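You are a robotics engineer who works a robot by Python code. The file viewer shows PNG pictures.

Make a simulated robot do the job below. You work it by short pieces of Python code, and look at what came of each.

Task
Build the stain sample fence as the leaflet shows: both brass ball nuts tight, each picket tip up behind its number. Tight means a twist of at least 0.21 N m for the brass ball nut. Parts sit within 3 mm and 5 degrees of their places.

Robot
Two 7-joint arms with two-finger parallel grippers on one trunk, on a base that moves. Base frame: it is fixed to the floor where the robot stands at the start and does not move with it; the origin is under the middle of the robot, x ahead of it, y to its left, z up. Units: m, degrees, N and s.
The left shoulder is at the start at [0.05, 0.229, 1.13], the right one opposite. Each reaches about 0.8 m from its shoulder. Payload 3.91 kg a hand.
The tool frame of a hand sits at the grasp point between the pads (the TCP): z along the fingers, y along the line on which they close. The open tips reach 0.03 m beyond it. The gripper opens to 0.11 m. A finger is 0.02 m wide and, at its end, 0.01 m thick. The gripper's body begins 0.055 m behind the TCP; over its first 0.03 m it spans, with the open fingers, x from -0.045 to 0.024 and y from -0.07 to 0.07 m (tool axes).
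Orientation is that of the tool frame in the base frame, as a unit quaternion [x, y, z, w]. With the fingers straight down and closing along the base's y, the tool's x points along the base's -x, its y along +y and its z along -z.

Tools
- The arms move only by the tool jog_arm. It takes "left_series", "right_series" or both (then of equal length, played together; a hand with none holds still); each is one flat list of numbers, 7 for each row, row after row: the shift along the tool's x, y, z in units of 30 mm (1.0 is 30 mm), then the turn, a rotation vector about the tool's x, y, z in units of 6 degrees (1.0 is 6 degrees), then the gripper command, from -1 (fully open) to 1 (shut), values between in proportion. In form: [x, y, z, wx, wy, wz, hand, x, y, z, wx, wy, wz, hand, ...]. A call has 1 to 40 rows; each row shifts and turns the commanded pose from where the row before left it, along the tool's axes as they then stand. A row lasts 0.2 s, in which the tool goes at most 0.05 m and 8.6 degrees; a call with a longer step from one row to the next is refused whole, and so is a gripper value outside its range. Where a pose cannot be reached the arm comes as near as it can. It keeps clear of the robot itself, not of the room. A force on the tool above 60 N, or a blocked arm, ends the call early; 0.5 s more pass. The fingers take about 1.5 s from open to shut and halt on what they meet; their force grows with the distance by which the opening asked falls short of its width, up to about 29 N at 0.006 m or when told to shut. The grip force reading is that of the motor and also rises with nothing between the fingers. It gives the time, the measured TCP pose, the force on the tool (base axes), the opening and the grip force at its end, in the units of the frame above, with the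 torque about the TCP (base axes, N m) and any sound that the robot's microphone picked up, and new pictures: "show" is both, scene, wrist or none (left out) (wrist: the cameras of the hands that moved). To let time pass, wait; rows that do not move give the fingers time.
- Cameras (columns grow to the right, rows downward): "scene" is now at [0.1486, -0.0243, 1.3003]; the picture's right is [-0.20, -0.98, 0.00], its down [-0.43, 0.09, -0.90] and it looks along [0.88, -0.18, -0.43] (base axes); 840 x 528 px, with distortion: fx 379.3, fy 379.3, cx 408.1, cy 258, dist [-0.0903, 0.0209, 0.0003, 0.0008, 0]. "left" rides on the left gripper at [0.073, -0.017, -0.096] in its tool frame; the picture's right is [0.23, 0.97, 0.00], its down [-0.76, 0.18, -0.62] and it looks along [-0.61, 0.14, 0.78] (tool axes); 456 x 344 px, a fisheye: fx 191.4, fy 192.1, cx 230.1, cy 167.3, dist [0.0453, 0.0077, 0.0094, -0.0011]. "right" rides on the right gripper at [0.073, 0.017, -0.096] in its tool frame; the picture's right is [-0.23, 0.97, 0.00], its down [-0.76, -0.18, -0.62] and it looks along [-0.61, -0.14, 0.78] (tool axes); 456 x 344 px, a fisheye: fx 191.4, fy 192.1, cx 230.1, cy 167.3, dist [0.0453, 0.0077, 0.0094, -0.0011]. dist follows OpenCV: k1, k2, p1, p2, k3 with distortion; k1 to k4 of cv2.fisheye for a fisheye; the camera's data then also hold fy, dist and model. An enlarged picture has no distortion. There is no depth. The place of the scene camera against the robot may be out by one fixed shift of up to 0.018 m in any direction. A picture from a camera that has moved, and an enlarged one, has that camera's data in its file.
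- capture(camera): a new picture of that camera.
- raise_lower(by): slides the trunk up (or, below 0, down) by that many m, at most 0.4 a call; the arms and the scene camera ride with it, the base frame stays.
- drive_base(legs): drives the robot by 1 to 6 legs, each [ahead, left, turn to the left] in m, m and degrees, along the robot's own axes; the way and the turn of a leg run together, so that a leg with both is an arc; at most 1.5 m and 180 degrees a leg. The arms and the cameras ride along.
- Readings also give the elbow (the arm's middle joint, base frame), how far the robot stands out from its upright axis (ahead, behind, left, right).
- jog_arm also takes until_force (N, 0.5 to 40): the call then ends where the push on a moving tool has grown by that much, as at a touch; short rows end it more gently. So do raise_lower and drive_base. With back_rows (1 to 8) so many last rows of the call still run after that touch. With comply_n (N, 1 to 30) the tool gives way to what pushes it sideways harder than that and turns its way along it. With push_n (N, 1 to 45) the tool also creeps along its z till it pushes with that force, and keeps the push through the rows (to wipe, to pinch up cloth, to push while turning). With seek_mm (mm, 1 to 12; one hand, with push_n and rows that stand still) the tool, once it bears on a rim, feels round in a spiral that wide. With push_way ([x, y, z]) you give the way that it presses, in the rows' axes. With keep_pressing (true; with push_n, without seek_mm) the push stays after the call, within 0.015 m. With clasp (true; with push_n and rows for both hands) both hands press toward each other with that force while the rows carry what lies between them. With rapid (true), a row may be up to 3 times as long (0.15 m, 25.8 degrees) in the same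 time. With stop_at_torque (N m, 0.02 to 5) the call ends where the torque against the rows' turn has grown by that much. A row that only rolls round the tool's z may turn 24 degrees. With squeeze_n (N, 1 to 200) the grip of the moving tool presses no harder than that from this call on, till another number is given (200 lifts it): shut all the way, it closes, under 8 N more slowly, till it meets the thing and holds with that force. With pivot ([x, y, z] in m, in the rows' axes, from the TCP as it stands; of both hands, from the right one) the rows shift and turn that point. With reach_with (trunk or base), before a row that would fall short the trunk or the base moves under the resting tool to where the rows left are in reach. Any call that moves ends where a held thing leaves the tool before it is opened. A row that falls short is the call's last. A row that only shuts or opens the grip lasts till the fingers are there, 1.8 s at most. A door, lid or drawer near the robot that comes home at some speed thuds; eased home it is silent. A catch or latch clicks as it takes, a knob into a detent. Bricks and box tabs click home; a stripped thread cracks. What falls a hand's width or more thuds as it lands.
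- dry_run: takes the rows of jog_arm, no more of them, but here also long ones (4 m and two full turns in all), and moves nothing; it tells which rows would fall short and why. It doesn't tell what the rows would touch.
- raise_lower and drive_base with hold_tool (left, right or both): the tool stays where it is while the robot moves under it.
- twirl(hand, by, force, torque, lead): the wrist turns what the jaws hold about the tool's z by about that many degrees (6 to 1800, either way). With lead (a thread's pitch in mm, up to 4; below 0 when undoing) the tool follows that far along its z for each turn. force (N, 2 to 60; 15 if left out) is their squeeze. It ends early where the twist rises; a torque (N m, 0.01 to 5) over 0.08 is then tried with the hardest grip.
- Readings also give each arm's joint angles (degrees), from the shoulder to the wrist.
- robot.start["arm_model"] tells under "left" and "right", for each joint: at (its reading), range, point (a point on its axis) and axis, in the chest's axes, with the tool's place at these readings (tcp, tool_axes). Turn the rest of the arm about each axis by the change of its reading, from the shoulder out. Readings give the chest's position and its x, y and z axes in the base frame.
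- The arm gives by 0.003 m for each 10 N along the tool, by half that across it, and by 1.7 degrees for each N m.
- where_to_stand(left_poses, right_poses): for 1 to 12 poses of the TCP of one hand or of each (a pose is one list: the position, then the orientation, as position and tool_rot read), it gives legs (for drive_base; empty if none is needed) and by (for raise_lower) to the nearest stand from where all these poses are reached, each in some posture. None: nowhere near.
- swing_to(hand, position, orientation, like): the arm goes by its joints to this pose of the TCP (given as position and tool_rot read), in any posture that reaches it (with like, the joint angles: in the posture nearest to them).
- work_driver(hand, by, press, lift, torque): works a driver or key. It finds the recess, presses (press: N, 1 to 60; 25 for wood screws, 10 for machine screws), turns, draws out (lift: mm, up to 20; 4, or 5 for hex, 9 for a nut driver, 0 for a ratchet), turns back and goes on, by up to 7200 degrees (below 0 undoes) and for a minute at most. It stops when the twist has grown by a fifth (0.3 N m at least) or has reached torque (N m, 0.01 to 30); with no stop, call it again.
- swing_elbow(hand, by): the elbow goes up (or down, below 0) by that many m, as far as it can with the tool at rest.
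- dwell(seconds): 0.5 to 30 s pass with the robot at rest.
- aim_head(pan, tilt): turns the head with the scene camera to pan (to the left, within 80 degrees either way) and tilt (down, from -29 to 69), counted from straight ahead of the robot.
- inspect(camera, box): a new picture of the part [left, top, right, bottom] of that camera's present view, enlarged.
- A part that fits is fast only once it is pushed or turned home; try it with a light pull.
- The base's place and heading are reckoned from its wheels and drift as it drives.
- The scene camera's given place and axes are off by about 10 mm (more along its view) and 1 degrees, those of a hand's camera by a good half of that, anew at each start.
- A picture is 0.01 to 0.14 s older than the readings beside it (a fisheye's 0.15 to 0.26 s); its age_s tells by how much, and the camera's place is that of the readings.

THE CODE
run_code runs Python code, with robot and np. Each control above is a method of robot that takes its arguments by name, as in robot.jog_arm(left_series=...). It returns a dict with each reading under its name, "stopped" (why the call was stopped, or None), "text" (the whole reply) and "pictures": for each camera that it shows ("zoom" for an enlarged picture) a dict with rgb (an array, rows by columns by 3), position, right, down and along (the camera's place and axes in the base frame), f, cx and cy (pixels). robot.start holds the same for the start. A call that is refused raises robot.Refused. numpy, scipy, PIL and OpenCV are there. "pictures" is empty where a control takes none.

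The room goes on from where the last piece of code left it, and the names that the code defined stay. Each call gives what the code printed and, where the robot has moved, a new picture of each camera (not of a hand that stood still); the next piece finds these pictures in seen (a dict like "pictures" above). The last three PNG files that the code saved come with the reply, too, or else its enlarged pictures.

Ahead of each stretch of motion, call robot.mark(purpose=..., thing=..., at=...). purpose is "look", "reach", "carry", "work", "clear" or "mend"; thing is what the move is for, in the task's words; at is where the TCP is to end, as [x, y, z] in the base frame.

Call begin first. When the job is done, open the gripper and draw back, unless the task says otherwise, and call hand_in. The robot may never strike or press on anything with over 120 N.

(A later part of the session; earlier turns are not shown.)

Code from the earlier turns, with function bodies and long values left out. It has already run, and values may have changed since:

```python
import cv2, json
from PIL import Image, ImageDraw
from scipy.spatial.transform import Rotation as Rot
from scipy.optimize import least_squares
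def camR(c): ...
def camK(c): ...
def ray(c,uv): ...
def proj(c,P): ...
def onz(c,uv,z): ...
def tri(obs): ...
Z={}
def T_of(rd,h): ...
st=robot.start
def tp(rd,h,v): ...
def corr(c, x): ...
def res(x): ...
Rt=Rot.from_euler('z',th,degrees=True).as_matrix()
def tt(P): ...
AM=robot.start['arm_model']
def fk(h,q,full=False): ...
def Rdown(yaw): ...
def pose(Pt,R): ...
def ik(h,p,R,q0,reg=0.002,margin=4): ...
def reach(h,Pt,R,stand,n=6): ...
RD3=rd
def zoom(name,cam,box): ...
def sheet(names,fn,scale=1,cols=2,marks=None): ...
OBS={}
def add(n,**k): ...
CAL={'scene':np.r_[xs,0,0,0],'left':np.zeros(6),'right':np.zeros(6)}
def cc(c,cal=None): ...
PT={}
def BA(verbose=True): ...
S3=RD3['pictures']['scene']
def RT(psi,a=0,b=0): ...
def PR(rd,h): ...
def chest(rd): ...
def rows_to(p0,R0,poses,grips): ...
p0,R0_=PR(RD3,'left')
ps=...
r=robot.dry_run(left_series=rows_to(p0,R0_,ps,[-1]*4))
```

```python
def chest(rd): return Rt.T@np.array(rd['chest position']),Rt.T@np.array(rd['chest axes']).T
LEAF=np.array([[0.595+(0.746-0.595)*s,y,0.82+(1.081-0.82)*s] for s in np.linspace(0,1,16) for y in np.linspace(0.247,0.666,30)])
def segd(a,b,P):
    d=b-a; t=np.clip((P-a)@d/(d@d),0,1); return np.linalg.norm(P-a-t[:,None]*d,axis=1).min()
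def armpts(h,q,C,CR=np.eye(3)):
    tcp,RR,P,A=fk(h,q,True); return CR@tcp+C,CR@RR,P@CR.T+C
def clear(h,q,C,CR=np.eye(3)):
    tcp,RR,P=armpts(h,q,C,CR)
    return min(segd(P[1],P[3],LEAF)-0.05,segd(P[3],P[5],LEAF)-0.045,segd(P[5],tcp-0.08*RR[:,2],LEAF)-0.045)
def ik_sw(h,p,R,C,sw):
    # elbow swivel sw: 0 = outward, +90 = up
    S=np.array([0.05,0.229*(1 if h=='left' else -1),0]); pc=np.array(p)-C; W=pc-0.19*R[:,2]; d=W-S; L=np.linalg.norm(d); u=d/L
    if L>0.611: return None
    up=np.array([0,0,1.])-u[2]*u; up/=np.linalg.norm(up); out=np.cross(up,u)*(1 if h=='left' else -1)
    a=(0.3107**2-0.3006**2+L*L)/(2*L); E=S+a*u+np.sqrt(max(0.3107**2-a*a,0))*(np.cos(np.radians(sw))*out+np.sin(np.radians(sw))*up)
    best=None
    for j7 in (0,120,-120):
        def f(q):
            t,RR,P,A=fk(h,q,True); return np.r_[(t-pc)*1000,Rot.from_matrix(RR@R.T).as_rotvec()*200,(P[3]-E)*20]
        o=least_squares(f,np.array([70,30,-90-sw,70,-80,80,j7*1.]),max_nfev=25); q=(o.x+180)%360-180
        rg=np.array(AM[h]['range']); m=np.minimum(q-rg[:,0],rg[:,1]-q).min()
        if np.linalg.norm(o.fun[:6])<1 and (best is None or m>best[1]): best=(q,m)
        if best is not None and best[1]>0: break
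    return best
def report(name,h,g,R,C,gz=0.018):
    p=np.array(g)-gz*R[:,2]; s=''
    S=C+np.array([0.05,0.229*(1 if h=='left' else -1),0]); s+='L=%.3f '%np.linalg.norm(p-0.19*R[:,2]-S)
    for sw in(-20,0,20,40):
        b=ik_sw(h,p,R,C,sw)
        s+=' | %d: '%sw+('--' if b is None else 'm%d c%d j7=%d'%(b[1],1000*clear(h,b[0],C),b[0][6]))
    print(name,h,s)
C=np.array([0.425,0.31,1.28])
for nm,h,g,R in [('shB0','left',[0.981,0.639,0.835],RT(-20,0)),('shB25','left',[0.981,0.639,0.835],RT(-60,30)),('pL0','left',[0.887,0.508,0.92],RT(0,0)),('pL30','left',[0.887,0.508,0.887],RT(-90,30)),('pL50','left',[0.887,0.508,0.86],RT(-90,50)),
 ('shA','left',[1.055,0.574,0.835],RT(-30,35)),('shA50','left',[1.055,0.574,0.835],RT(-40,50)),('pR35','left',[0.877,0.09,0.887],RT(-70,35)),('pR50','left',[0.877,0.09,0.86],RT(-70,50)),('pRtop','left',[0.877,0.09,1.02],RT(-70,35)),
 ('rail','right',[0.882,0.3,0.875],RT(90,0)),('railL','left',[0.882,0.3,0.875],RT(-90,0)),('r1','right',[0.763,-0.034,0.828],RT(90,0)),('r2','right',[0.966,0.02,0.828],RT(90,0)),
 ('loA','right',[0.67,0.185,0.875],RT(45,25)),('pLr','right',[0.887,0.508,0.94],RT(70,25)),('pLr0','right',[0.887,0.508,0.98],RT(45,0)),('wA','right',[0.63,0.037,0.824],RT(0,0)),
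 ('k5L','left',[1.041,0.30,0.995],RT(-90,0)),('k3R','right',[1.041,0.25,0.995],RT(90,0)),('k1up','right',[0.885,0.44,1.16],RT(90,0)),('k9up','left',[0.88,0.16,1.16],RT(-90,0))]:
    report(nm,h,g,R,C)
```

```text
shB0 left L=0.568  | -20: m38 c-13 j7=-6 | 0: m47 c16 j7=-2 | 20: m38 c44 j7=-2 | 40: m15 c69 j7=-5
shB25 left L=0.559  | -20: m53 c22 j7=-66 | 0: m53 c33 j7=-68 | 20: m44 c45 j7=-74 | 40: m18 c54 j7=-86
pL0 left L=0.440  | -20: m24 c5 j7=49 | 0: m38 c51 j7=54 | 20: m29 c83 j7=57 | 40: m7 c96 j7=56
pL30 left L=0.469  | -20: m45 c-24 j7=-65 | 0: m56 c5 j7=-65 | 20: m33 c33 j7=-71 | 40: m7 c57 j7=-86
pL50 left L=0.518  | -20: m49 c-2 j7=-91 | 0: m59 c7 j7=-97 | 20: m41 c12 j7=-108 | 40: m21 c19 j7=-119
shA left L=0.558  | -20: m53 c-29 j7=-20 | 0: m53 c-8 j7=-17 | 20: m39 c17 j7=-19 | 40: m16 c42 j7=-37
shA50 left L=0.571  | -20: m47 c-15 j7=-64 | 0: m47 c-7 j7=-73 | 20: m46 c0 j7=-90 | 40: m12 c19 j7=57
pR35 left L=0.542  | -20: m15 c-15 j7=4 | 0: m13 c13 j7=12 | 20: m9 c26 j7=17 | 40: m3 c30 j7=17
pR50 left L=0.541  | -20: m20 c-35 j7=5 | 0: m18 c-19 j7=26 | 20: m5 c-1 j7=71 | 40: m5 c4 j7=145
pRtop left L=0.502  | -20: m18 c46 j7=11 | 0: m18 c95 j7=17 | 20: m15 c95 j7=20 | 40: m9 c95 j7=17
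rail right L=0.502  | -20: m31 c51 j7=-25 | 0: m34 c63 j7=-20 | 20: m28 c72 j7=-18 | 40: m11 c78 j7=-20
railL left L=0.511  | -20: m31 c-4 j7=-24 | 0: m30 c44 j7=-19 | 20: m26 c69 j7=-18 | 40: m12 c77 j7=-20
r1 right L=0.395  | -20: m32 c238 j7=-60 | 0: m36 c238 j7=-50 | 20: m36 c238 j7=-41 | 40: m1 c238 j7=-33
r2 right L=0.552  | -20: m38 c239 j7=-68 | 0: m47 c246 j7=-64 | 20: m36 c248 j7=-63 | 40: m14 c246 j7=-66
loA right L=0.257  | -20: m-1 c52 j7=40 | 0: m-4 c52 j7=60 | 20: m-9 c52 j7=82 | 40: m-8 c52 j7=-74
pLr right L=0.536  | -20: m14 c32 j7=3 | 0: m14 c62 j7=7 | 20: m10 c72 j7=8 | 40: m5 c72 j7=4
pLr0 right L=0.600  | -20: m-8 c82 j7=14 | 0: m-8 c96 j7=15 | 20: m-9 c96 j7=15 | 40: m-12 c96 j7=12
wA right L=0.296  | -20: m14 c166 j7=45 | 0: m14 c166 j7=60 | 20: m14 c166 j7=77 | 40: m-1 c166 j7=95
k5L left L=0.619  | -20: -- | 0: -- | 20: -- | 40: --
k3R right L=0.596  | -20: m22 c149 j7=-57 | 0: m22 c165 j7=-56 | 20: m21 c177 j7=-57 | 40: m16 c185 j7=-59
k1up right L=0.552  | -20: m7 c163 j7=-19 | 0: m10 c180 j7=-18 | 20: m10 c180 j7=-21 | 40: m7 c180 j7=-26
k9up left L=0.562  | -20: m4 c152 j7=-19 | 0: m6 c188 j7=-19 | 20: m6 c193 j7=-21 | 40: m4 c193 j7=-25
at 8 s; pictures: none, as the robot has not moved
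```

```python
def report(name,h,g,R,C,gz=0.018,sws=(0,20,35)):
    p=np.array(g)-gz*R[:,2]; s=''
    S=C+np.array([0.05,0.229*(1 if h=='left' else -1),0]); s+='L=%.3f '%np.linalg.norm(p-0.19*R[:,2]-S)
    for sw in sws:
        b=ik_sw(h,p,R,C,sw)
        s+=' | %d: '%sw+('--' if b is None else 'm%d c%d j7=%d'%(b[1],1000*clear(h,b[0],C),b[0][6]))
    print(name,h,s)
for Y in (0.28,0.33):
  C=np.array([0.428,Y,1.28]); print(C)
  for nm,h,g,R in [('shB','left',[0.981,0.639,0.835],RT(-60,28)),('pL28','left',[0.887,0.508,0.89],RT(-100,28)),
 ('shA','left',[1.055,0.574,0.835],RT(-48,28)),('pR','left',[0.877,0.09,0.89],RT(-85,28)),('pR2','left',[0.877,0.09,0.89],RT(-60,28)),
 ('loA','right',[0.67,0.185,0.875],RT(90,32)),('pLr','right',[0.887,0.508,0.94],RT(75,32)),('pLw','right',[0.887,0.508,0.97],RT(50,15)),('wA','right',[0.63,0.037,0.824],RT(30,15)),
 ('k5L','left',[1.041,0.30,0.995],RT(-90,15)),('k3R','right',[1.041,0.25,0.995],RT(90,0)),('k7L','left',[1.041,0.35,0.995],RT(-90,0)),('k1up','right',[0.885,0.44,1.16],RT(90,0)),('k9up','left',[0.88,0.16,1.16],RT(-90,0))]:
    report(nm,h,g,R,C)
```

```text
[0.428 0.28  1.28 ]
shB left L=0.566  | 0: m49 c16 j7=-71 | 20: m46 c30 j7=-76 | 35: m26 c40 j7=-83
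pL28 left L=0.483  | 0: m51 c8 j7=-78 | 20: m34 c41 j7=-84 | 35: m13 c61 j7=-92
shA left L=0.591  | 0: m35 c2 j7=-56 | 20: m35 c24 j7=-61 | 35: m25 c40 j7=-66
pR left L=0.546  | 0: m15 c35 j7=-17 | 20: m12 c53 j7=-18 | 35: m7 c58 j7=-25
pR2 left L=0.526  | 0: m15 c20 j7=28 | 20: m11 c30 j7=34 | 35: m6 c34 j7=37
loA right L=0.299  | 0: m15 c69 j7=-13 | 20: m15 c69 j7=10 | 35: m0 c69 j7=40
pLr right L=0.543  | 0: m12 c55 j7=0 | 20: m9 c67 j7=1 | 35: m5 c70 j7=-2
pLw right L=0.570  | 0: m0 c75 j7=25 | 20: m-2 c75 j7=26 | 35: m-5 c75 j7=24
wA right L=0.279  | 0: m0 c181 j7=33 | 20: m-4 c181 j7=55 | 35: m-9 c181 j7=73
k5L left L=0.590  | 0: m26 c110 j7=-57 | 20: m25 c135 j7=-60 | 35: m21 c151 j7=-63
k3R right L=0.602  | 0: m17 c165 j7=-56 | 20: m16 c174 j7=-57 | 35: m14 c178 j7=-58
k7L left L=0.590  | 0: m25 c113 j7=-54 | 20: m24 c138 j7=-55 | 35: m21 c154 j7=-57
k1up right L=0.570  | 0: m4 c180 j7=-20 | 20: m4 c180 j7=-22 | 35: m2 c180 j7=-25
k9up left L=0.540  | 0: m13 c186 j7=-16 | 20: m13 c193 j7=-18 | 35: m11 c193 j7=-22
[0.428 0.33  1.28 ]
shB left L=0.549  | 0: m57 c44 j7=-61 | 20: m42 c56 j7=-66 | 35: m23 c63 j7=-75
pL28 left L=0.475  | 0: m55 c20 j7=-71 | 20: m32 c49 j7=-76 | 35: m13 c68 j7=-85
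shA left L=0.581  | 0: m41 c9 j7=-46 | 20: m39 c33 j7=-50 | 35: m22 c49 j7=-57
pR left L=0.577  | 0: m4 c27 j7=-22 | 20: m1 c42 j7=-25 | 35: m-1 c47 j7=-30
pR2 left L=0.559  | 0: m5 c14 j7=23 | 20: m1 c23 j7=27 | 35: m-2 c26 j7=27
loA right L=0.300  | 0: m15 c69 j7=-33 | 20: m15 c69 j7=-17 | 35: m0 c69 j7=6
pLr right L=0.512  | 0: m22 c58 j7=3 | 20: m18 c70 j7=5 | 35: m13 c71 j7=2
pLw right L=0.535  | 0: m11 c75 j7=30 | 20: m8 c75 j7=31 | 35: m4 c75 j7=30
wA right L=0.291  | 0: m6 c181 j7=30 | 20: m6 c181 j7=30 | 35: m0 c181 j7=48
k5L left L=0.605  | 0: m14 c109 j7=-60 | 20: m14 c123 j7=-61 | 35: m12 c132 j7=-64
k3R right L=0.587  | 0: m27 c169 j7=-54 | 20: m26 c184 j7=-55 | 35: m21 c191 j7=-57
k7L left L=0.605  | 0: m14 c112 j7=-57 | 20: m13 c126 j7=-58 | 35: m12 c135 j7=-59
k1up right L=0.537  | 0: m15 c180 j7=-16 | 20: m15 c180 j7=-19 | 35: m12 c180 j7=-23
k9up left L=0.573  | 0: m2 c188 j7=-20 | 20: m2 c193 j7=-22 | 35: m0 c193 j7=-25
at 8 s; pictures: none, as the robot has not moved
```

```python
from scipy.spatial.transform import Slerp
def B(Pt): return [round(float(v),4) for v in Rt@np.array(Pt,float)]
def path(p0,R0,wps,step=0.035,ang=7.5,blend=0.04,n=None,ease=True):
    P=[np.array(p0,float)]+[np.array(w[0],float) for w in wps]; Rs=[R0]
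    for w in wps: Rs.append(w[1] if w[1] is not None else Rs[-1])
    L=[max(np.linalg.norm(P[i+1]-P[i])/step,np.degrees(Rot.from_matrix(Rs[i].T@Rs[i+1]).magnitude())/ang,1e-6) for i in range(len(wps))]
    cum=np.r_[0,np.cumsum(L)]; sl=Slerp(cum,Rot.from_matrix(np.array(Rs)))
    pos=lambda s: np.array([np.interp(s,cum,[p[k] for p in P]) for k in range(3)])
    def posb(s):
        for i in range(1,len(wps)):
            d0=np.linalg.norm(P[i]-P[i-1]); d1=np.linalg.norm(P[i+1]-P[i])
            if d0<1e-6 or d1<1e-6: continue
            b=min(blend,0.45*d0,0.45*d1); s0=cum[i]-L[i-1]*b/d0; s1=cum[i]+L[i]*b/d1
            if s0<s<s1:
                u=(s-s0)/(s1-s0); return (1-u)**2*pos(s0)+2*u*(1-u)*P[i]+u*u*pos(s1)
        return pos(s)
    tot=cum[-1]; N=n or int(np.ceil(tot+(1.6 if ease and tot>1 else 0)-1e-6)); N=max(N,1)
    w=np.ones(N)
    if ease and N>=3: w[0]=0.5; w[-1]=0.35
    if ease and N>=5: w[1]=0.85; w[-2]=0.7
    ss=np.minimum(np.cumsum(w)/w.sum()*tot,tot)
    return [(posb(s),sl(s).as_matrix()) for s in ss]
G={'left':-1.,'right':-1.}
def gw(w): return float(np.clip(1-2*w/0.11,-1,1))
RD=RD3
def brief(rd,hs=('left','right')):
    print('t',rd['time'],'stopped',rd['stopped'],'chest',chest(rd)[0],[f'{k}: {rd[k]}' for k in rd if 'sound' in k or 'heard' in k])
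    for h in hs:
        p,R=PR(rd,h); C,CR=chest(rd); q=rd[h+'_joint angles']
        a=np.degrees(np.arctan2(np.hypot(*R[:2,2]),-R[2,2])); psi=np.degrees(np.arctan2(R[0,1],-R[1,1]))
        print(h,'p',p,'psi %.1f a %.1f ytilt %.2f'%(psi,a,np.degrees(np.arcsin(R[2,1]))),'w',rd[h+'_width'],'gf',rd[h+'_finger_force'],'F',(Rt.T@rd[h+'_wrist_force']).round(1),'M',(Rt.T@rd[h+'_moment']).round(2),'\n   q',q,'elbow',tt(rd[h+'_elbow']),'leaf clear %.3f'%clear(h,q,C,CR))
    known=('time','left_','right_','trunk travel','robot x','stands out','chest','head pan')
    ex=[l for l in rd['text'].split('\n') if not l.startswith(known)]
    if ex: print('TEXT:',ex)
def mkrows(h,wps,grip=None,n=None,**k):
    p0,R0=PR(RD,h); ps=path(p0,R0,wps,n=n,**k); g1=G[h] if grip is None else grip
    return rows_to(p0,R0,ps,[g1]*len(ps))
def jog(**kw):
    global RD
    rd=robot.jog_arm(**kw); RD=rd
    for h in('left','right'):
        if h+'_series' in kw: G[h]=kw[h+'_series'][-1]
    brief(rd,[h for h in('left','right') if h+'_series' in kw]); return rd
def move(h,wps,grip=None,opts={},check=True,**k):
    rows=mkrows(h,wps,grip,**k)
    if check:
        d=robot.dry_run(**{h+'_series':rows})
        if 'every row is in reach' not in d['text']: print('DRY:',d['text']); raise RuntimeError('not in reach')
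    return jog(**{h+'_series':rows},**opts)
robot.mark(purpose="reach", thing="short spacer", at=B([0.885,0.34,1.312]))
RD=robot.drive_base(legs=[[0.048,0.037,0.1]]); brief(RD)
robot.mark(purpose="reach", thing="short spacer", at=B([0.96,0.63,1.04]))
rd=move('left',[([0.90,0.50,1.24],RT(-115,10)),([0.955,0.635,1.04],RT(-60,28))],grip=gw(0.055))
```

```text
t 11.6 stopped stopped in leg 1: the robot was blocked (the scanner: something stands in the base's way); the commanded pose is now the measured one chest [0.4067 0.2877 1.28  ] []
left p [0.8612 0.3249 1.314 ] psi 179.8 a 0.1 ytilt -0.02 w 0.1102 gf 0.0 F [-0.8 -0.3  0.4] M [-0.03  0.01 -0.01] 
   q [112.8, 15.1, -80.8, 77.7, -70.8, 108.8, -112.5] elbow [0.739  0.5775 1.4021] leaf clear 0.247
right p [0.7332 0.0276 1.2712] psi 179.8 a 0.2 ytilt 0.13 w 0.1099 gf 0.1 F [-0.2  0.3  0.1] M [ 0.02  0.01 -0.03] 
   q [-12.7, 127.9, 36.4, 121.8, -48.8, 85.5, -133.3] elbow [ 0.5147 -0.1784  1.4707] leaf clear 0.303
TEXT: ['stops so far: 1', "stopped in leg 1: the robot was blocked (the scanner: something stands in the base's way); the commanded pose is now the measured one"]
t 15.9 stopped None chest [0.4065 0.2877 1.2799] []
left p [0.9562 0.6346 1.0385] psi -59.8 a 27.9 ytilt 0.09 w 0.0548 gf 0.0 F [-0.4 -0.2 -0.3] M [ 0.04 -0.01  0.03] 
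   q [87.7, 61.1, -100.2, 77.8, -66.4, 58.6, -51.5] elbow [0.6269 0.7786 1.2701] leaf clear 0.130
TEXT: ["left joints allow a turn about the tool's z of: [120.0, -240.0]", 'stops so far: 1']
at 16 s; pictures: scene, right, left
```

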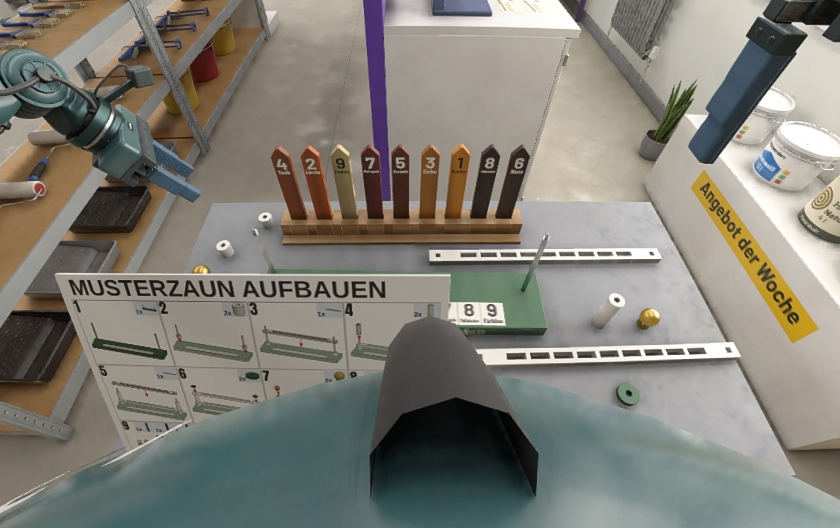

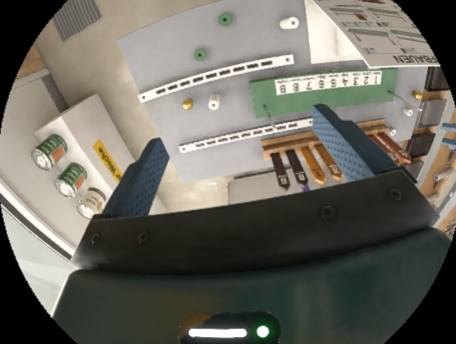

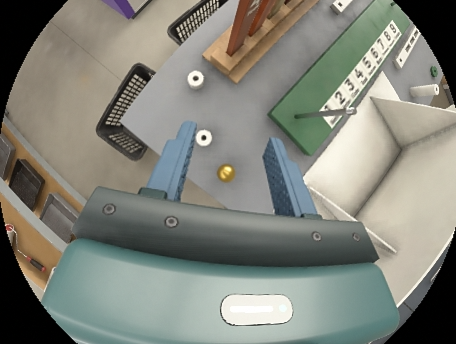

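```python
for n in Z: Z[n].setdefault('stand',3); Z[n].setdefault('grp',Z[n]['cam']+'3')
for n in('f1','f2','f3'): Z[n]['grp']='scene0'
STAND=4
_z=zoom
def zoom(name,cam,box):
    c=_z(name,cam,box); c['stand']=STAND; c['grp']=cam+'_%.1f'%RD['time']; c['rd']=RD; return c
zoom('l4a','left',[175,60,245,130]); zoom('l4b','left',[185,120,255,190]); zoom('l4c','left',[285,80,365,160]); zoom('l4d','left',[320,0,440,100])
zoom('s4a','scene',[140,140,340,280]); zoom('s4b','scene',[420,215,680,345])
sheet(['l4a','l4b','l4c','l4d'],'a.png'); sheet(['s4a'],'b.png'); sheet(['s4b'],'c.png')
```

```text
at 16 s; pictures: a.png, b.png, c.png
```

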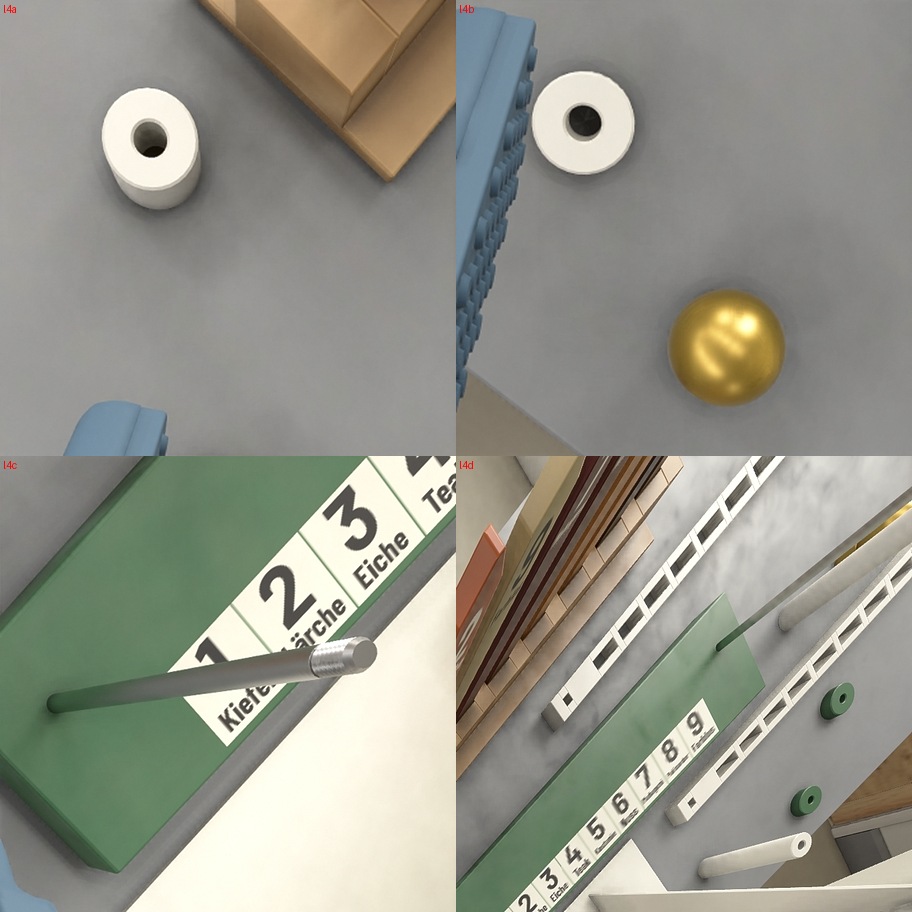

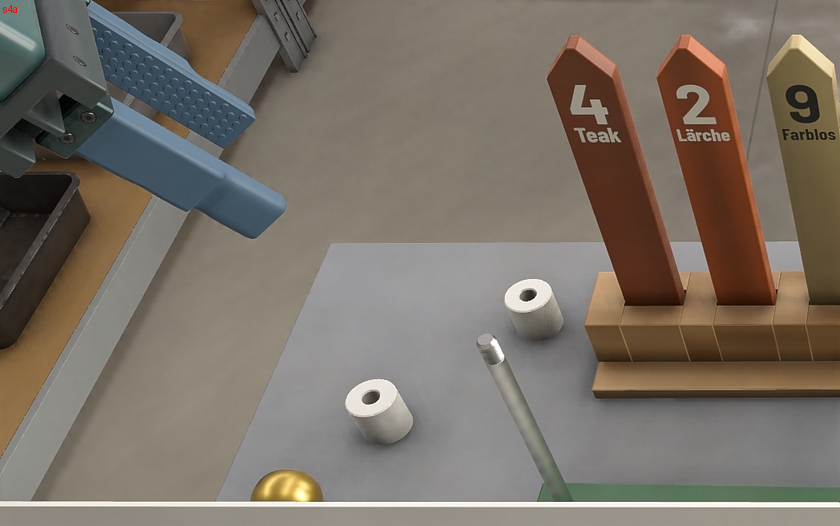

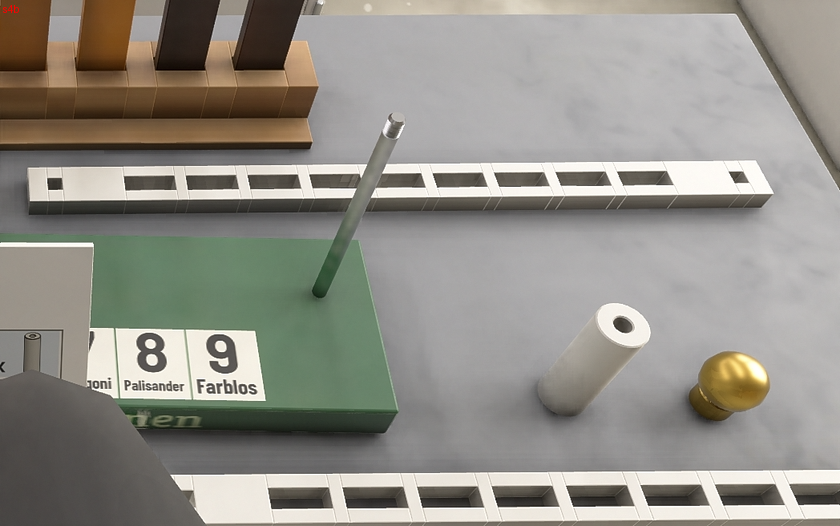

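```python
add('r3b',loA=(322,98.5))
add('l4a',shA=(149,137.5)); add('l4b',shB=(127.5,122.5),nutL=(271,347.5)); add('l4c',pL=(364,199),pLb=(54,248.5))
add('l4d',r2L=(112.5,243.5),r1L=(237,348),loA=(346,389),wA=(354.5,344),wB=(387,242),l9B=(245,242),l9F=(263,273),pRb=(263,192))
add('s4a',shA=(528,295),shB=(371,397),pL=(485.5,339.5),k4=(573,41.5),k2=(684,41),k9=(795.5,40.5),rkFL=(585,325),rkBL=(599,272))
add('s4b',pR=(396.5,117.5),pRb=(319.5,292.5),loB=(623,324.5),nutR=(734.5,381.5),bBR=(358.5,240.5),bFR=(398,410.5),l9B=(255,331),l9F=(265,401.5),r2L=(55,183.5),r2R=(739,177),rkFR=(319,86),rkBR=(309,41))
# fingertip observations: (image, uv, reading, hand, sign x, sign y)
FT=[('f1',(386,423),st,'left',1,1),('f1',(418,371),st,'left',-1,1),('f2',(366,414),st,'left',1,-1),('f3',(152,387),st,'right',1,1),('f3',(624,311),st,'right',1,-1),('f3',(541,254),st,'right',-1,-1)]
for n,h,sg,a,b in [('lfA','left',-1,(317,124),(321,272)),('lfB','left',1,(152,91),(84,216)),('rfA','right',-1,(278,92),(353,233)),('rfB','right',1,(92,132),(83,282))]:
    FT+=[(n,a,RD3,h,1,sg),(n,b,RD3,h,-1,sg)]
FT+=[('s4a',(256,115),RD,'left',1,-1),('s4a',(224,149),RD,'left',-1,-1)]
FG=np.array([0.01,0,0.03]); STD={}; GRP={}
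def cc(c,cal=None,std=None,grp=None,own=False):
    if isinstance(c,str): c=Z[c]
    cal=cal or CAL; std=STD if std is None else std; grp=GRP if grp is None else grp
    x=cal[c['cam']]; d=corr(c,x[:6])
    if c['cam']=='scene': d['position']=d['position']+x[6:9]
    if own: return d
    if c.get('grp') in grp: d=corr(d,grp[c['grp']])
    if c.get('stand') in std:
        s=std[c['stand']]; Rz=Rot.from_rotvec([0,0,s[2]]).as_matrix(); o=np.array([0.47,0.11,0])
        d['position']=Rz@(d['position']-o)+o+np.array([s[0],s[1],0])
        for k in('right','down','along'): d[k]=Rz@d[k]
    return d
SIG={}
def BA(verbose=True,show=None):
    global FG
    names=sorted({p for n in OBS for p in OBS[n]}); names=[p for p in names if len({Z[n]['grp'] for n in OBS if p in OBS[n]})>=2]
    P0=np.array([tri([(cc(n),OBS[n][p]) for n in OBS if p in OBS[n]])[0] for p in names])
    sts=sorted({Z[n]['stand'] for n in OBS}-{STAND}); gs=sorted({Z[n]['grp'] for n in OBS})
    def unpack(v):
        i=24; std={s:v[i+3*k:i+3*k+3] for k,s in enumerate(sts)}; i+=3*len(sts)
        grp={g:v[i+6*k:i+6*k+6] for k,g in enumerate(gs)}; i+=6*len(gs)
        return {'scene':v[:9],'left':v[9:15],'right':v[15:21]},v[21:24],std,grp,v[i:].reshape(-1,3)
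    lab=[]
    def f(v):
        cal,fg,std,grp,P=unpack(v); out=[]; lab.clear()
        for n in OBS:
            ps=[p for p in OBS[n] if p in names]
            if not ps: continue
            uv=np.atleast_2d(proj(cc(n,cal,std,grp),P[[names.index(p) for p in ps]])); out.append(((uv-np.array([OBS[n][p] for p in ps]))/0.8).ravel()); lab.extend([(n,p) for p in ps])
        for n,uv,rd,h,sx,sy in FT:
            Pk=tp(rd,h,[sx*fg[0],sy*(rd[h+'_width']/2+fg[1]),fg[2]])
            out.append((proj(cc(n,cal,own=True),Pk)-uv)/(2.0 if Z[n]['cam']!='scene' else 3.0)); lab.append((n,'ft'))
        out+=[cal['scene'][:3]/0.008,cal['scene'][3:6]/0.015,cal['scene'][6:]/0.01]+[cal[h][:3]/0.007 for h in('left','right')]+[cal[h][3:]/0.01 for h in('left','right')]
        out+=[(fg-[0.01,0,0.03])/[0.001,0.001,0.0007]]+[s/[0.004,0.004,0.006] for s in std.values()]+[g/([0.0005]*3+[0.0012]*3) for g in grp.values()]
        for (a,b) in(('pL','pLb'),('pR','pRb')):
            if a in names and b in names: out.append((P[names.index(a)]-P[names.index(b)])[:2]/0.001)
        return np.concatenate(out)
    v0=np.concatenate([CAL['scene'],CAL['left'],CAL['right'],FG]+[STD.get(s,np.zeros(3)) for s in sts]+[GRP.get(g,np.zeros(6)) for g in gs]+[P0.ravel()])
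    o=least_squares(f,v0,x_scale=0.001,loss='soft_l1',f_scale=1.5,max_nfev=12)
    cal,FG,std,grp,P=unpack(o.x); CAL.update(cal); STD.clear(); STD.update(std); GRP.update(grp); r=f(o.x)
    cov=np.linalg.inv(o.jac.T@o.jac); sd=np.sqrt(np.diag(cov))[-3*len(names):].reshape(-1,3)
    for p,v,s_ in zip(names,P,sd): PT[p]=tt(v); SIG[p]=s_
    if verbose:
        for k in CAL: print(k,(CAL[k][:3]*1000).round(1),np.degrees(CAL[k][3:6]).round(2),(CAL[k][6:]*1000).round(1))
        print('FG',FG,'STD',STD); print({g:np.r_[grp[g][:3]*1000,np.degrees(grp[g][3:])].round(2).tolist() for g in gs[-12:]})
        e=r[:2*len(lab)].reshape(-1,2); print('rms',np.sqrt((e**2).mean())); print([(l,v.round(1).tolist()) for l,v in zip(lab,e) if np.linalg.norm(v)>2])
        for p in (show or names): print(p,PT[p],(SIG[p]*1000).round(1))
import time; t0=time.time(); BA(); print(time.time()-t0)
```

```text
scene [-5.3 -0.6 -7.2] [-0.65  0.35 -0.05] [  0.2   0.7 -14.7]
left [-2.4 -1.7  1. ] [-0.3  -0.45  0.74] []
right [-4.1  4.2 11.5] [-0.02 -0.03  0.15] []
FG [0.0098 0.0009 0.0315] STD {3: array([ 0.0004,  0.0005, -0.0002])}
{'left3': [0.21, -0.01, 0.3, -0.07, 0.01, 0.01], 'left_15.9': [0.11, -3.26, -0.53, 0.13, 0.04, 0.01], 'right3': [-0.34, 0.01, 0.12, -0.0, -0.02, -0.01], 'scene3': [-0.14, 0.02, -0.22, 0.01, 0.01, 0.0], 'scene_15.9': [0.16, 0.07, -0.38, -0.0, -0.02, 0.0]}
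rms 0.7404800425437332
[(('r3c', 'pLb'), [-0.5, -2.1]), (('r3b', 'wA'), [-2.2, -0.4]), (('r3b', 'bFR'), [1.9, 1.8]), (('r3b', 'l9B'), [-2.3, 0.9]), (('l3d', 'k1'), [3.0, -0.2]), (('l4c', 'pL'), [-2.3, -0.5]), (('l4d', 'l9F'), [0.2, 2.1]), (('s4a', 'ft'), [-2.2, 1.0]), (('s4a', 'ft'), [-2.3, -0.2])]
bBL [0.9232 0.5377 0.8452] [1.7 1.7 3.2]
bBR [0.9128 0.0597 0.8415] [1.2 1.5 2.3]
bFR [0.8037 0.0632 0.8434] [1.1 1.3 2.1]
k1 [1.0422 0.2008 1.0191] [1.4 1.4 2. ]
k2 [1.0404 0.4499 1.0193] [1.6 1.1 2. ]
k3 [1.0411 0.2508 1.0197] [1.4 1.2 2. ]
k4 [1.0395 0.4993 1.0198] [1.7 1.1 2. ]
k5 [1.0414 0.3006 1.0191] [1.3 1.1 1.9]
k7 [1.0412 0.3495 1.019 ] [1.6 1.1 1.9]
k9 [1.0415 0.3997 1.0188] [1.5 1.1 1.9]
l9B [0.8528 0.1294 0.8412] [1.  1.2 1.9]
l9F [0.8104 0.1307 0.8419] [1.  1.1 1.8]
loA [0.6677 0.1858 0.8882] [1.1 1.1 1.8]
loB [ 0.8266 -0.0407  0.891 ] [1.2 1.4 2. ]
nutL [0.9155 0.6647 0.8387] [0.7 1.3 1.9]
nutR [ 0.8202 -0.1195  0.8431] [1.3 1.9 2.4]
pL [0.8876 0.5108 0.9901] [0.7 1.  1.6]
pLb [0.8879 0.5111 0.842 ] [0.8 1.1 1.8]
pR [0.8768 0.0908 0.9901] [1.  1.2 1.8]
pRb [0.8773 0.0895 0.8413] [1.  1.3 1.9]
r1L [0.7623 0.1762 0.8275] [1.1 1.2 1.9]
r1R [ 0.7629 -0.2438  0.8316] [1.4 2.3 2.6]
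r2L [0.965  0.2312 0.8284] [1.  1.2 1.9]
r2R [ 0.9667 -0.1885  0.8318] [1.5 2.5 2.8]
rkBL [1.0669 0.5374 0.8472] [19.   1.4 17. ]
rkBR [1.0601 0.0647 0.8554] [1.7 1.6 2.4]
rkFL [1.0206 0.5341 0.8537] [2.  1.2 2.6]
rkFR [1.0224 0.0647 0.8529] [1.3 1.5 2.3]
shA [1.0575 0.5775 0.8387] [0.8 1.2 1.8]
shB [0.9827 0.6432 0.8389] [0.7 1.2 1.8]
wA [0.6281 0.0361 0.8191] [1.4 1.5 2.1]
wB [ 0.7014 -0.0506  0.8199] [1.3 1.4 2.1]
10.297417640686035
at 16 s; pictures: none, as the robot has not moved
```

```python
def swivel(h,rd):
    C,CR=chest(rd); t,RR,P,A=fk(h,rd[h+'_joint angles'],True); u=P[5]-P[1]; u/=np.linalg.norm(u)
    up=np.array([0,0,1.])-u[2]*u; up/=np.linalg.norm(up); out=np.cross(up,u)*(1 if h=='left' else -1); e=P[3]-P[1]
    return np.degrees(np.arctan2(e@up,e@out))
print('sw',swivel('left',RD),swivel('left',RD3),swivel('right',RD))
C=chest(RD)[0]
for h in('left','right'):
    for rd_ in (RD3,RD):
        t,RR,P=armpts(h,rd_[h+'_joint angles'],*chest(rd_)); print(h,'fk-reading',(t-PR(rd_,h)[0])*1000)
def hit(n,uv,z,own=True): return tt(onz(cc(n,own=own),uv,z))
print(hit('l4b',(127.5,122.5),0.841),hit('l4a',(149,137.5),0.841))
for nm,h,g,R in [('shB',"left",[0.983,0.644,0.84],RT(-60,28)),('shB',"left",[0.983,0.644,0.84],RT(-80,28)),('shB',"left",[0.983,0.644,0.84],RT(-60,20)),('shB',"left",[0.983,0.644,0.84],RT(-100,28)),
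  ('pL',"left",[0.888,0.51,0.885],RT(-100,28)),('pL',"left",[0.888,0.51,0.885],RT(-120,28)),('shA','left',[1.057,0.577,0.84],RT(-45,28)),('shA','left',[1.057,0.577,0.84],RT(-40,33)),('pR','left',[0.877,0.09,0.89],RT(-85,28))]:
    report(nm,h,g,R,C,sws=(10,25,40))
```

```text
sw 8.981608208290627 2.361604485151303 26.440016818894822
left fk-reading [-1.7698  0.5889  0.5057]
left fk-reading [-0.0276  0.0657  0.6367]
right fk-reading [-0.3109  0.3135 -0.5822]
right fk-reading [-1.0864  0.7408 -0.1122]
[0.9802 0.6465 0.841 ] [1.0546 0.581  0.841 ]
shB left L=0.582  | 10: m41 c18 j7=-76 | 25: m39 c27 j7=-81 | 40: m21 c35 j7=-87
shB left L=0.613  | 10: -- | 25: -- | 40: --
shB left L=0.580  | 10: m42 c18 j7=-66 | 25: m37 c30 j7=-70 | 40: m19 c41 j7=-75
shB left L=0.641  | 10: -- | 25: -- | 40: --
pL left L=0.504  | 10: m49 c20 j7=-83 | 25: m28 c42 j7=-89 | 40: m10 c60 j7=-98
pL left L=0.531  | 10: m45 c31 j7=-103 | 25: m29 c54 j7=-108 | 40: m12 c73 j7=-115
shA left L=0.604  | 10: m23 c11 j7=-60 | 25: m23 c21 j7=-63 | 40: m23 c22 j7=-64
shA left L=0.593  | 10: m33 c2 j7=-54 | 25: m33 c16 j7=-59 | 40: m19 c29 j7=-67
pR left L=0.566  | 10: m10 c34 j7=-25 | 25: m7 c44 j7=-29 | 40: m3 c49 j7=-37
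at 16 s; pictures: none, as the robot has not moved
```

```python
for Y in (0.2877,0.36,0.42):
  C=np.array([0.4065,Y,1.28]); print(C)
  for nm,h,g,R in [('shB',"left",[0.983,0.644,0.84],RT(-50,28)),('shB',"left",[0.983,0.644,0.84],RT(-70,28)),
  ('pL',"left",[0.888,0.51,0.885],RT(-115,28)),('shA','left',[1.057,0.577,0.84],RT(-50,28)),('shA','left',[1.057,0.577,0.84],RT(-42,25)),('nutL','left',[0.915,0.665,0.845],RT(-40,0)),('pLw','right',[0.887,0.508,0.97],RT(55,15))]:
    report(nm,h,g,R,C,sws=(10,25,38))
```

```text
[0.4065 0.2877 1.28  ]
shB left L=0.567  | 10: m49 c20 j7=-61 | 25: m38 c29 j7=-66 | 38: m21 c36 j7=-73
shB left L=0.597  | 10: m30 c10 j7=-91 | 25: m30 c19 j7=-94 | 38: m25 c26 j7=-98
pL left L=0.524  | 10: m48 c28 j7=-98 | 25: m29 c51 j7=-103 | 38: m13 c68 j7=-110
shA left L=0.611  | 10: m10 c10 j7=-73 | 25: m10 c13 j7=-74 | 38: m10 c15 j7=-76
shA left L=0.603  | 10: m24 c15 j7=-52 | 25: m24 c25 j7=-55 | 38: m24 c29 j7=-57
nutL left L=0.533  | 10: m51 c20 j7=-20 | 25: m32 c35 j7=-20 | 38: m15 c48 j7=-22
pLw right L=0.579  | 10: m0 c77 j7=14 | 25: m-2 c77 j7=13 | 38: m-5 c77 j7=11
[0.4065 0.36   1.28  ]
shB left L=0.546  | 10: m53 c55 j7=-44 | 25: m33 c61 j7=-50 | 38: m17 c65 j7=-59
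shB left L=0.575  | 10: m45 c55 j7=-77 | 25: m35 c62 j7=-81 | 38: m20 c66 j7=-88
pL left L=0.518  | 10: m45 c40 j7=-90 | 25: m27 c61 j7=-95 | 38: m13 c76 j7=-102
shA left L=0.599  | 10: m28 c17 j7=-55 | 25: m28 c29 j7=-58 | 38: m25 c34 j7=-61
shA left L=0.593  | 10: m33 c21 j7=-37 | 25: m32 c35 j7=-40 | 38: m18 c46 j7=-45
nutL left L=0.517  | 10: m49 c43 j7=-8 | 25: m29 c54 j7=-7 | 38: m13 c63 j7=-9
pLw right L=0.531  | 10: m15 c77 j7=21 | 25: m12 c77 j7=21 | 38: m8 c77 j7=18
[0.4065 0.42   1.28  ]
shB left L=0.534  | 10: m49 c78 j7=-31 | 25: m30 c82 j7=-35 | 38: m15 c84 j7=-44
shB left L=0.562  | 10: m50 c84 j7=-66 | 25: m32 c89 j7=-72 | 38: m17 c91 j7=-79
pL left L=0.520  | 10: m42 c52 j7=-84 | 25: m26 c69 j7=-89 | 38: m13 c81 j7=-97
shA left L=0.596  | 10: m31 c31 j7=-45 | 25: m31 c41 j7=-49 | 38: m17 c49 j7=-54
shA left L=0.591  | 10: m34 c33 j7=-28 | 25: m30 c45 j7=-30 | 38: m17 c53 j7=-35
nutL left L=0.512  | 10: m45 c60 j7=0 | 25: m27 c68 j7=0 | 38: m13 c75 j7=0
pLw right L=0.496  | 10: m26 c77 j7=23 | 25: m23 c77 j7=23 | 38: m19 c77 j7=21
at 16 s; pictures: none, as the robot has not moved
```

```python
robot.mark(purpose="reach", thing="short spacer", at=B([0.956,0.635,1.04]))
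RD=robot.drive_base(legs=[[-0.001,0.11,0.0]],hold_tool='left'); STAND=5; brief(RD); print(swivel('left',RD),RD['robot x, y, heading'])
```

```text
t 18.6 stopped None chest [0.4067 0.4014 1.2828] []
left p [0.9562 0.637  1.0373] psi -60.0 a 27.9 ytilt 0.03 w 0.0548 gf 0.1 F [ 1.1 -0.4 -0.6] M [0.01 0.03 0.03] 
   q [89.5, 52.9, -102.9, 87.5, -75.0, 52.0, -31.7] elbow [0.6617 0.8665 1.2792] leaf clear 0.148
right p [0.7317 0.141  1.2716] psi 179.8 a 0.0 ytilt 0.00 w 0.1099 gf 0.1 F [0.5 0.7 0.1] M [-0.    0.01  0.02] 
   q [-12.8, 127.8, 36.3, 122.0, -49.0, 85.2, -133.2] elbow [ 0.5153 -0.0673  1.472 ] leaf clear 0.246
TEXT: ['stops so far: 1']
9.62722108241757 [0.5295, 0.2128, -22.7]
at 19 s; pictures: scene, right
```

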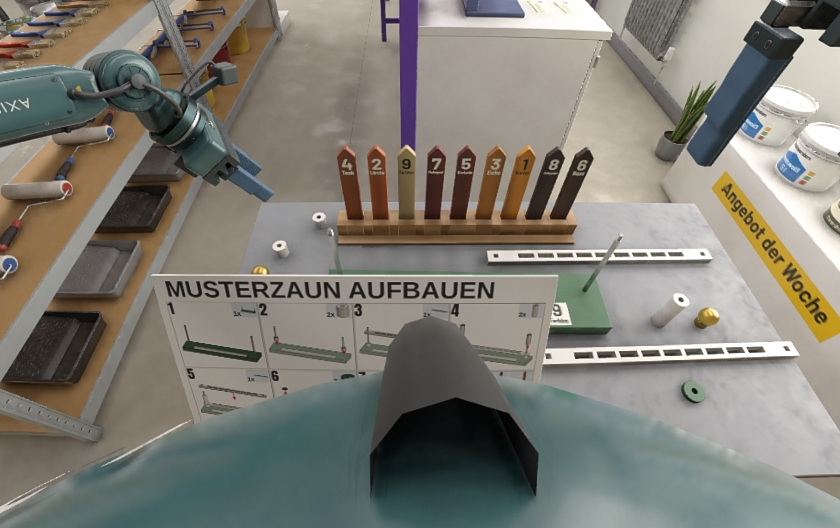

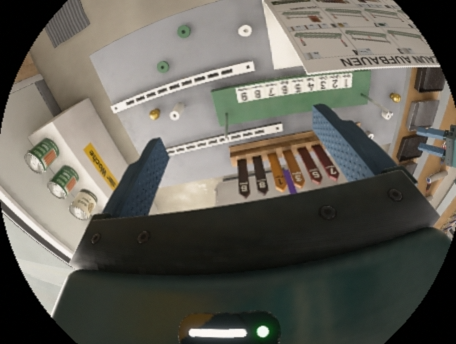

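```python
from scipy.ndimage import map_coordinates, gaussian_filter, gaussian_filter1d
def projT(c,Pt): return proj(c,np.atleast_2d(np.array(Pt,float))@Rt.T)
def full(cam):
    c=robot.capture(camera=cam)['pictures'][cam]; c['cam']=cam; c['stand']=STAND; c['grp']=cam+'_%.1f'%RD['time']; c['rd']=RD; return c
_fc={}
def fullc(cam):
    k=(cam,RD['time'])
    if k not in _fc: _fc[k]=full(cam)
    return _fc[k]
def look(name,cam,Pt,half=None):
    c=cc(fullc(cam),own=True); u,v=projT(c,Pt); W,H=(840,528) if cam=='scene' else (456,344)
    hx,hy=((half or 70),(half or 70)*0.628) if cam=='scene' else ((half or 32),)*2
    return zoom(name,cam,[max(u-hx,0),max(v-hy,0),min(u+hx,W),min(v+hy,H)])
def onplane(c,uvs,P0,nrm=(0,0,1)):
    uvs=np.atleast_2d(uvs); d=np.c_[(uvs[:,0]-c['cx'])/c['f'],(uvs[:,1]-c['cy'])/c['f'],np.ones(len(uvs))]@camR(c).T@Rt; o=tt(c['position']); nrm=np.array(nrm,float)
    return o+d*(((np.array(P0)-o)@nrm)/(d@nrm))[:,None]
def ortho(n,Pc,half=0.02,N=456,own=True,hx=None):
    c=cc(n,own=own); hx=hx or half; M=int(N*hx/half); a=np.linspace(hx,-hx,M); b=np.linspace(half,-half,N)
    XX,YY=np.meshgrid(a,b,indexing='ij'); P=np.c_[Pc[0]+XX.ravel(),Pc[1]+YY.ravel(),np.full(XX.size,Pc[2])]
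    uv=projT(c,P).reshape(M,N,2).astype(np.float32); return cv2.remap(c['rgb'],uv[...,0],uv[...,1],cv2.INTER_CUBIC)
def fitc(n,Pc,r,pol=0,win=0.002,arc=(0,360),own=True,it=3,fixr=False,chan=None):
    # circle on the level plane through Pc; pol +1: brighter outside, -1: darker outside
    c=cc(n,own=own); im=c['rgb'].astype(float); im=im.mean(2) if chan is None else im@np.array(chan); im=gaussian_filter(im,0.7); Pc=np.array(Pc,float); an=np.radians(np.linspace(*arc,90,endpoint=False))
    for k in range(it):
        w=win/(1+k); s=np.linspace(-w,w,61); rr=r+s
        P=Pc+np.stack([np.outer(np.cos(an),rr),np.outer(np.sin(an),rr),np.zeros((90,61))],-1)
        uv=projT(c,P.reshape(-1,3)); I=map_coordinates(im,[uv[:,1],uv[:,0]],order=1,mode='nearest').reshape(90,61)
        g=gaussian_filter1d(I,1.2,axis=1,order=1); g=np.abs(g) if pol==0 else g*pol; j=g[:,2:-2].argmax(1)+2; st_=g[np.arange(90),j]
        E=P[np.arange(90),j][:,:2]; ok=st_>0.15*np.median(st_)
        o=least_squares(lambda x:(np.linalg.norm(E[ok]-x[:2],axis=1)-(r if fixr else x[2]))*1000,np.r_[Pc[:2],r],loss='cauchy',f_scale=0.08,x_scale=0.001)
        Pc[:2]=o.x[:2]; r=r if fixr else o.x[2]
    c0=Z[n]; c0.setdefault('ov',[]).append(projT(c,Pc+np.c_[np.cos(an),np.sin(an),0*an][::3]*r)); c0['ov'].append(np.atleast_2d(projT(c,Pc)))
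    return Pc,round(r*1000,2),round(float((np.abs(o.fun)<0.15).sum()/90),2)
def show(names,fn='a.png',cols=2,scale=1):
    ims=[]
    for n in names:
        if isinstance(n,np.ndarray): ims.append(Image.fromarray(n)); continue
        im=Image.fromarray(Z[n]['rgb']); im=im.resize((int(im.width*scale),int(im.height*scale)),Image.LANCZOS); d=ImageDraw.Draw(im); d.text((3,3),n,fill=(255,0,0))
        for ov in Z[n].get('ov',[]):
            for u,v in (np.atleast_2d(ov)+.5)*scale-.5: d.ellipse([u-1,v-1,u+1,v+1],fill=(255,0,0))
        ims.append(im)
    w=max(i.width for i in ims); h=max(i.height for i in ims); rows=(len(ims)+cols-1)//cols
    o=Image.new('RGB',(w*min(cols,len(ims)),h*rows))
    for k,i in enumerate(ims): o.paste(i,((k%cols)*w,(k//cols)*h))
    o.save(fn)
def findblob(n,Pc,half=0.012,dark=True,r=0.0045,own=True):
    im=ortho(n,Pc,half+3*r,N=120,own=own).astype(float).mean(2); px=2*(half+3*r)/119
    a=gaussian_filter(im,0.5*r/px)-gaussian_filter(im,1.3*r/px); a=-a if dark else a; m=int(3*r/px); a=a[m:-m,m:-m]
    i,j=np.unravel_index(a.argmax(),a.shape); return np.array([Pc[0]+half+3*r-(i+m)*px,Pc[1]+half+3*r-(j+m)*px,Pc[2]])
look('l5a','left',[0.981,0.646,0.841]); look('l5b','left',[1.055,0.58,0.841])
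for n,P in(('l5a',[0.981,0.646,0.841]),('l5b',[1.055,0.58,0.841])):
    P=findblob(n,P); print(fitc(n,P,0.0045,1),fitc(n,P,0.012,-1))
show(['l5a','l5b'])
```

```text
(array([0.9815, 0.6479, 0.841 ]), np.float64(4.55), 0.93) (array([0.9816, 0.6479, 0.841 ]), np.float64(13.02), 0.94)
(array([1.0557, 0.5822, 0.841 ]), np.float64(4.55), 0.99) (array([1.0557, 0.5822, 0.841 ]), np.float64(12.99), 0.97)
at 19 s; pictures: a.png
```

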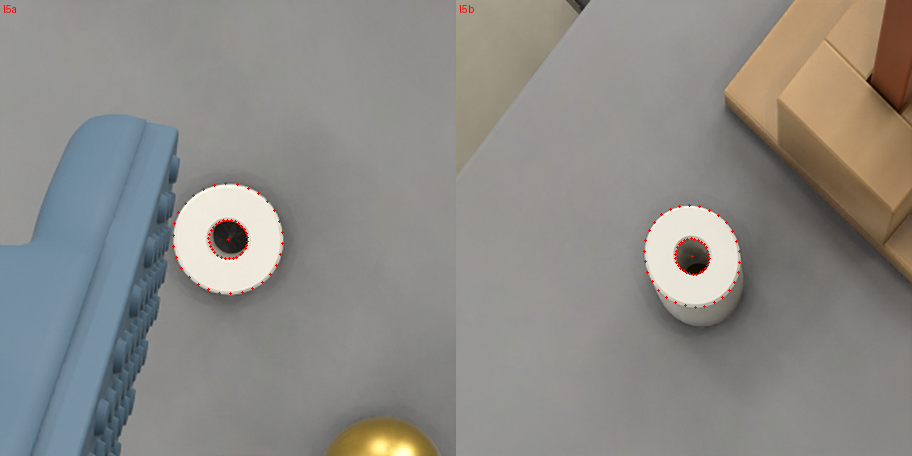

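```python
GZ=0.018
def tcp_for(g,R,gz=None): return np.array(g,float)-(GZ if gz is None else gz)*R[:,2]
R=RT(-60,28); g=np.array([0.9816,0.6479,0.840])
robot.mark(purpose="reach", thing="short spacer", at=B(tcp_for(g,R)))
move('left',[(tcp_for(g+[0,0,0.09],R),R),(tcp_for(g+[0,0,0.04],R),R)],grip=gw(0.05))
look('l6a','left',[0.9816,0.6479,0.841]); P=findblob('l6a',[0.9816,0.6479,0.841]); print(fitc('l6a',P,0.0045,1),fitc('l6a',P,0.013,-1)); show(['l6a'])
```

```text
t 20.2 stopped None chest [0.4068 0.4009 1.2828] []
left p [0.9773 0.6549 0.8973] psi -60.0 a 27.9 ytilt 0.11 w 0.0499 gf 0.1 F [ 0.9 -0.2 -0.2] M [0.01 0.01 0.03] 
   q [71.0, 43.5, -100.0, 66.1, -70.2, 42.5, -49.6] elbow [0.6824 0.827  1.2027] leaf clear 0.095
TEXT: ["left joints allow a turn about the tool's z of: [120.0, -250.0]", 'stops so far: 1']
(array([0.9811, 0.6466, 0.841 ]), np.float64(4.5), 0.99) (array([0.9811, 0.6466, 0.841 ]), np.float64(12.79), 0.88)
at 20 s; pictures: scene, left, a.png
```

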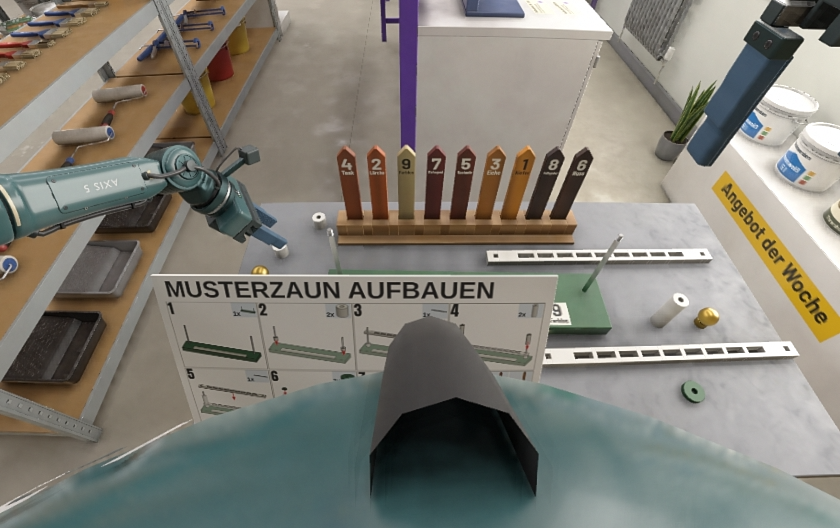

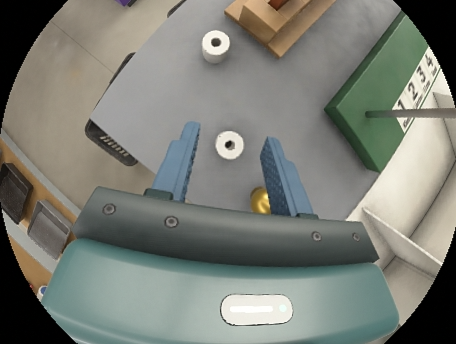

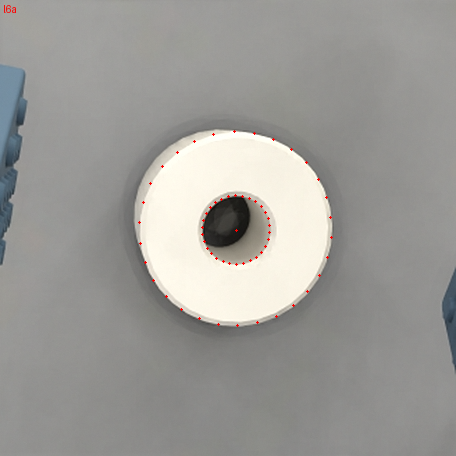

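```python
g=np.array([0.9811,0.6466,0.840])
move('left',[(tcp_for(g,R),R)],opts=dict(until_force=6),step=0.012)
def grip(h,val,**k): return jog(**{h+'_series':[0,0,0,0,0,0,float(val)]},**k)
grip('left',1)
look('l7a','left',[0.9811,0.6466,0.841],half=40); P=findblob('l7a',[0.9811,0.6466,0.841],half=0.004); print(fitc('l7a',P,0.0045,1),fitc('l7a',P,0.013,-1)); show(['l7a'])
```

```text
t 22.2 stopped None chest [0.4067 0.4008 1.2828] []
left p [0.9773 0.6545 0.8559] psi -60.0 a 27.9 ytilt 0.03 w 0.0499 gf 0.0 F [-0.2 -0.8  0.2] M [-0.05 -0.01  0.  ] 
   q [65.7, 39.7, -98.3, 59.2, -68.4, 40.3, -54.9] elbow [0.6837 0.8078 1.1753] leaf clear 0.079
TEXT: ["left joints allow a turn about the tool's z of: [120.0, -250.0]", 'stops so far: 1']
t 23.1 stopped None chest [0.4067 0.4008 1.2828] []
left p [0.9773 0.6544 0.8559] psi -60.0 a 27.9 ytilt 0.03 w 0.0247 gf 28.6 F [-0.1 -1.3 -0.6] M [-0.01  0.02 -0.01] 
   q [65.7, 39.7, -98.3, 59.2, -68.4, 40.3, -54.9] elbow [0.6837 0.8078 1.1753] leaf clear 0.079
TEXT: ["left joints allow a turn about the tool's z of: [120.0, -250.0]", 'stops so far: 1']
(array([0.9818, 0.6492, 0.841 ]), np.float64(4.61), 0.74) (array([0.9823, 0.6493, 0.841 ]), np.float64(12.99), 0.49)
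at 23 s; pictures: scene, left, a.png
```

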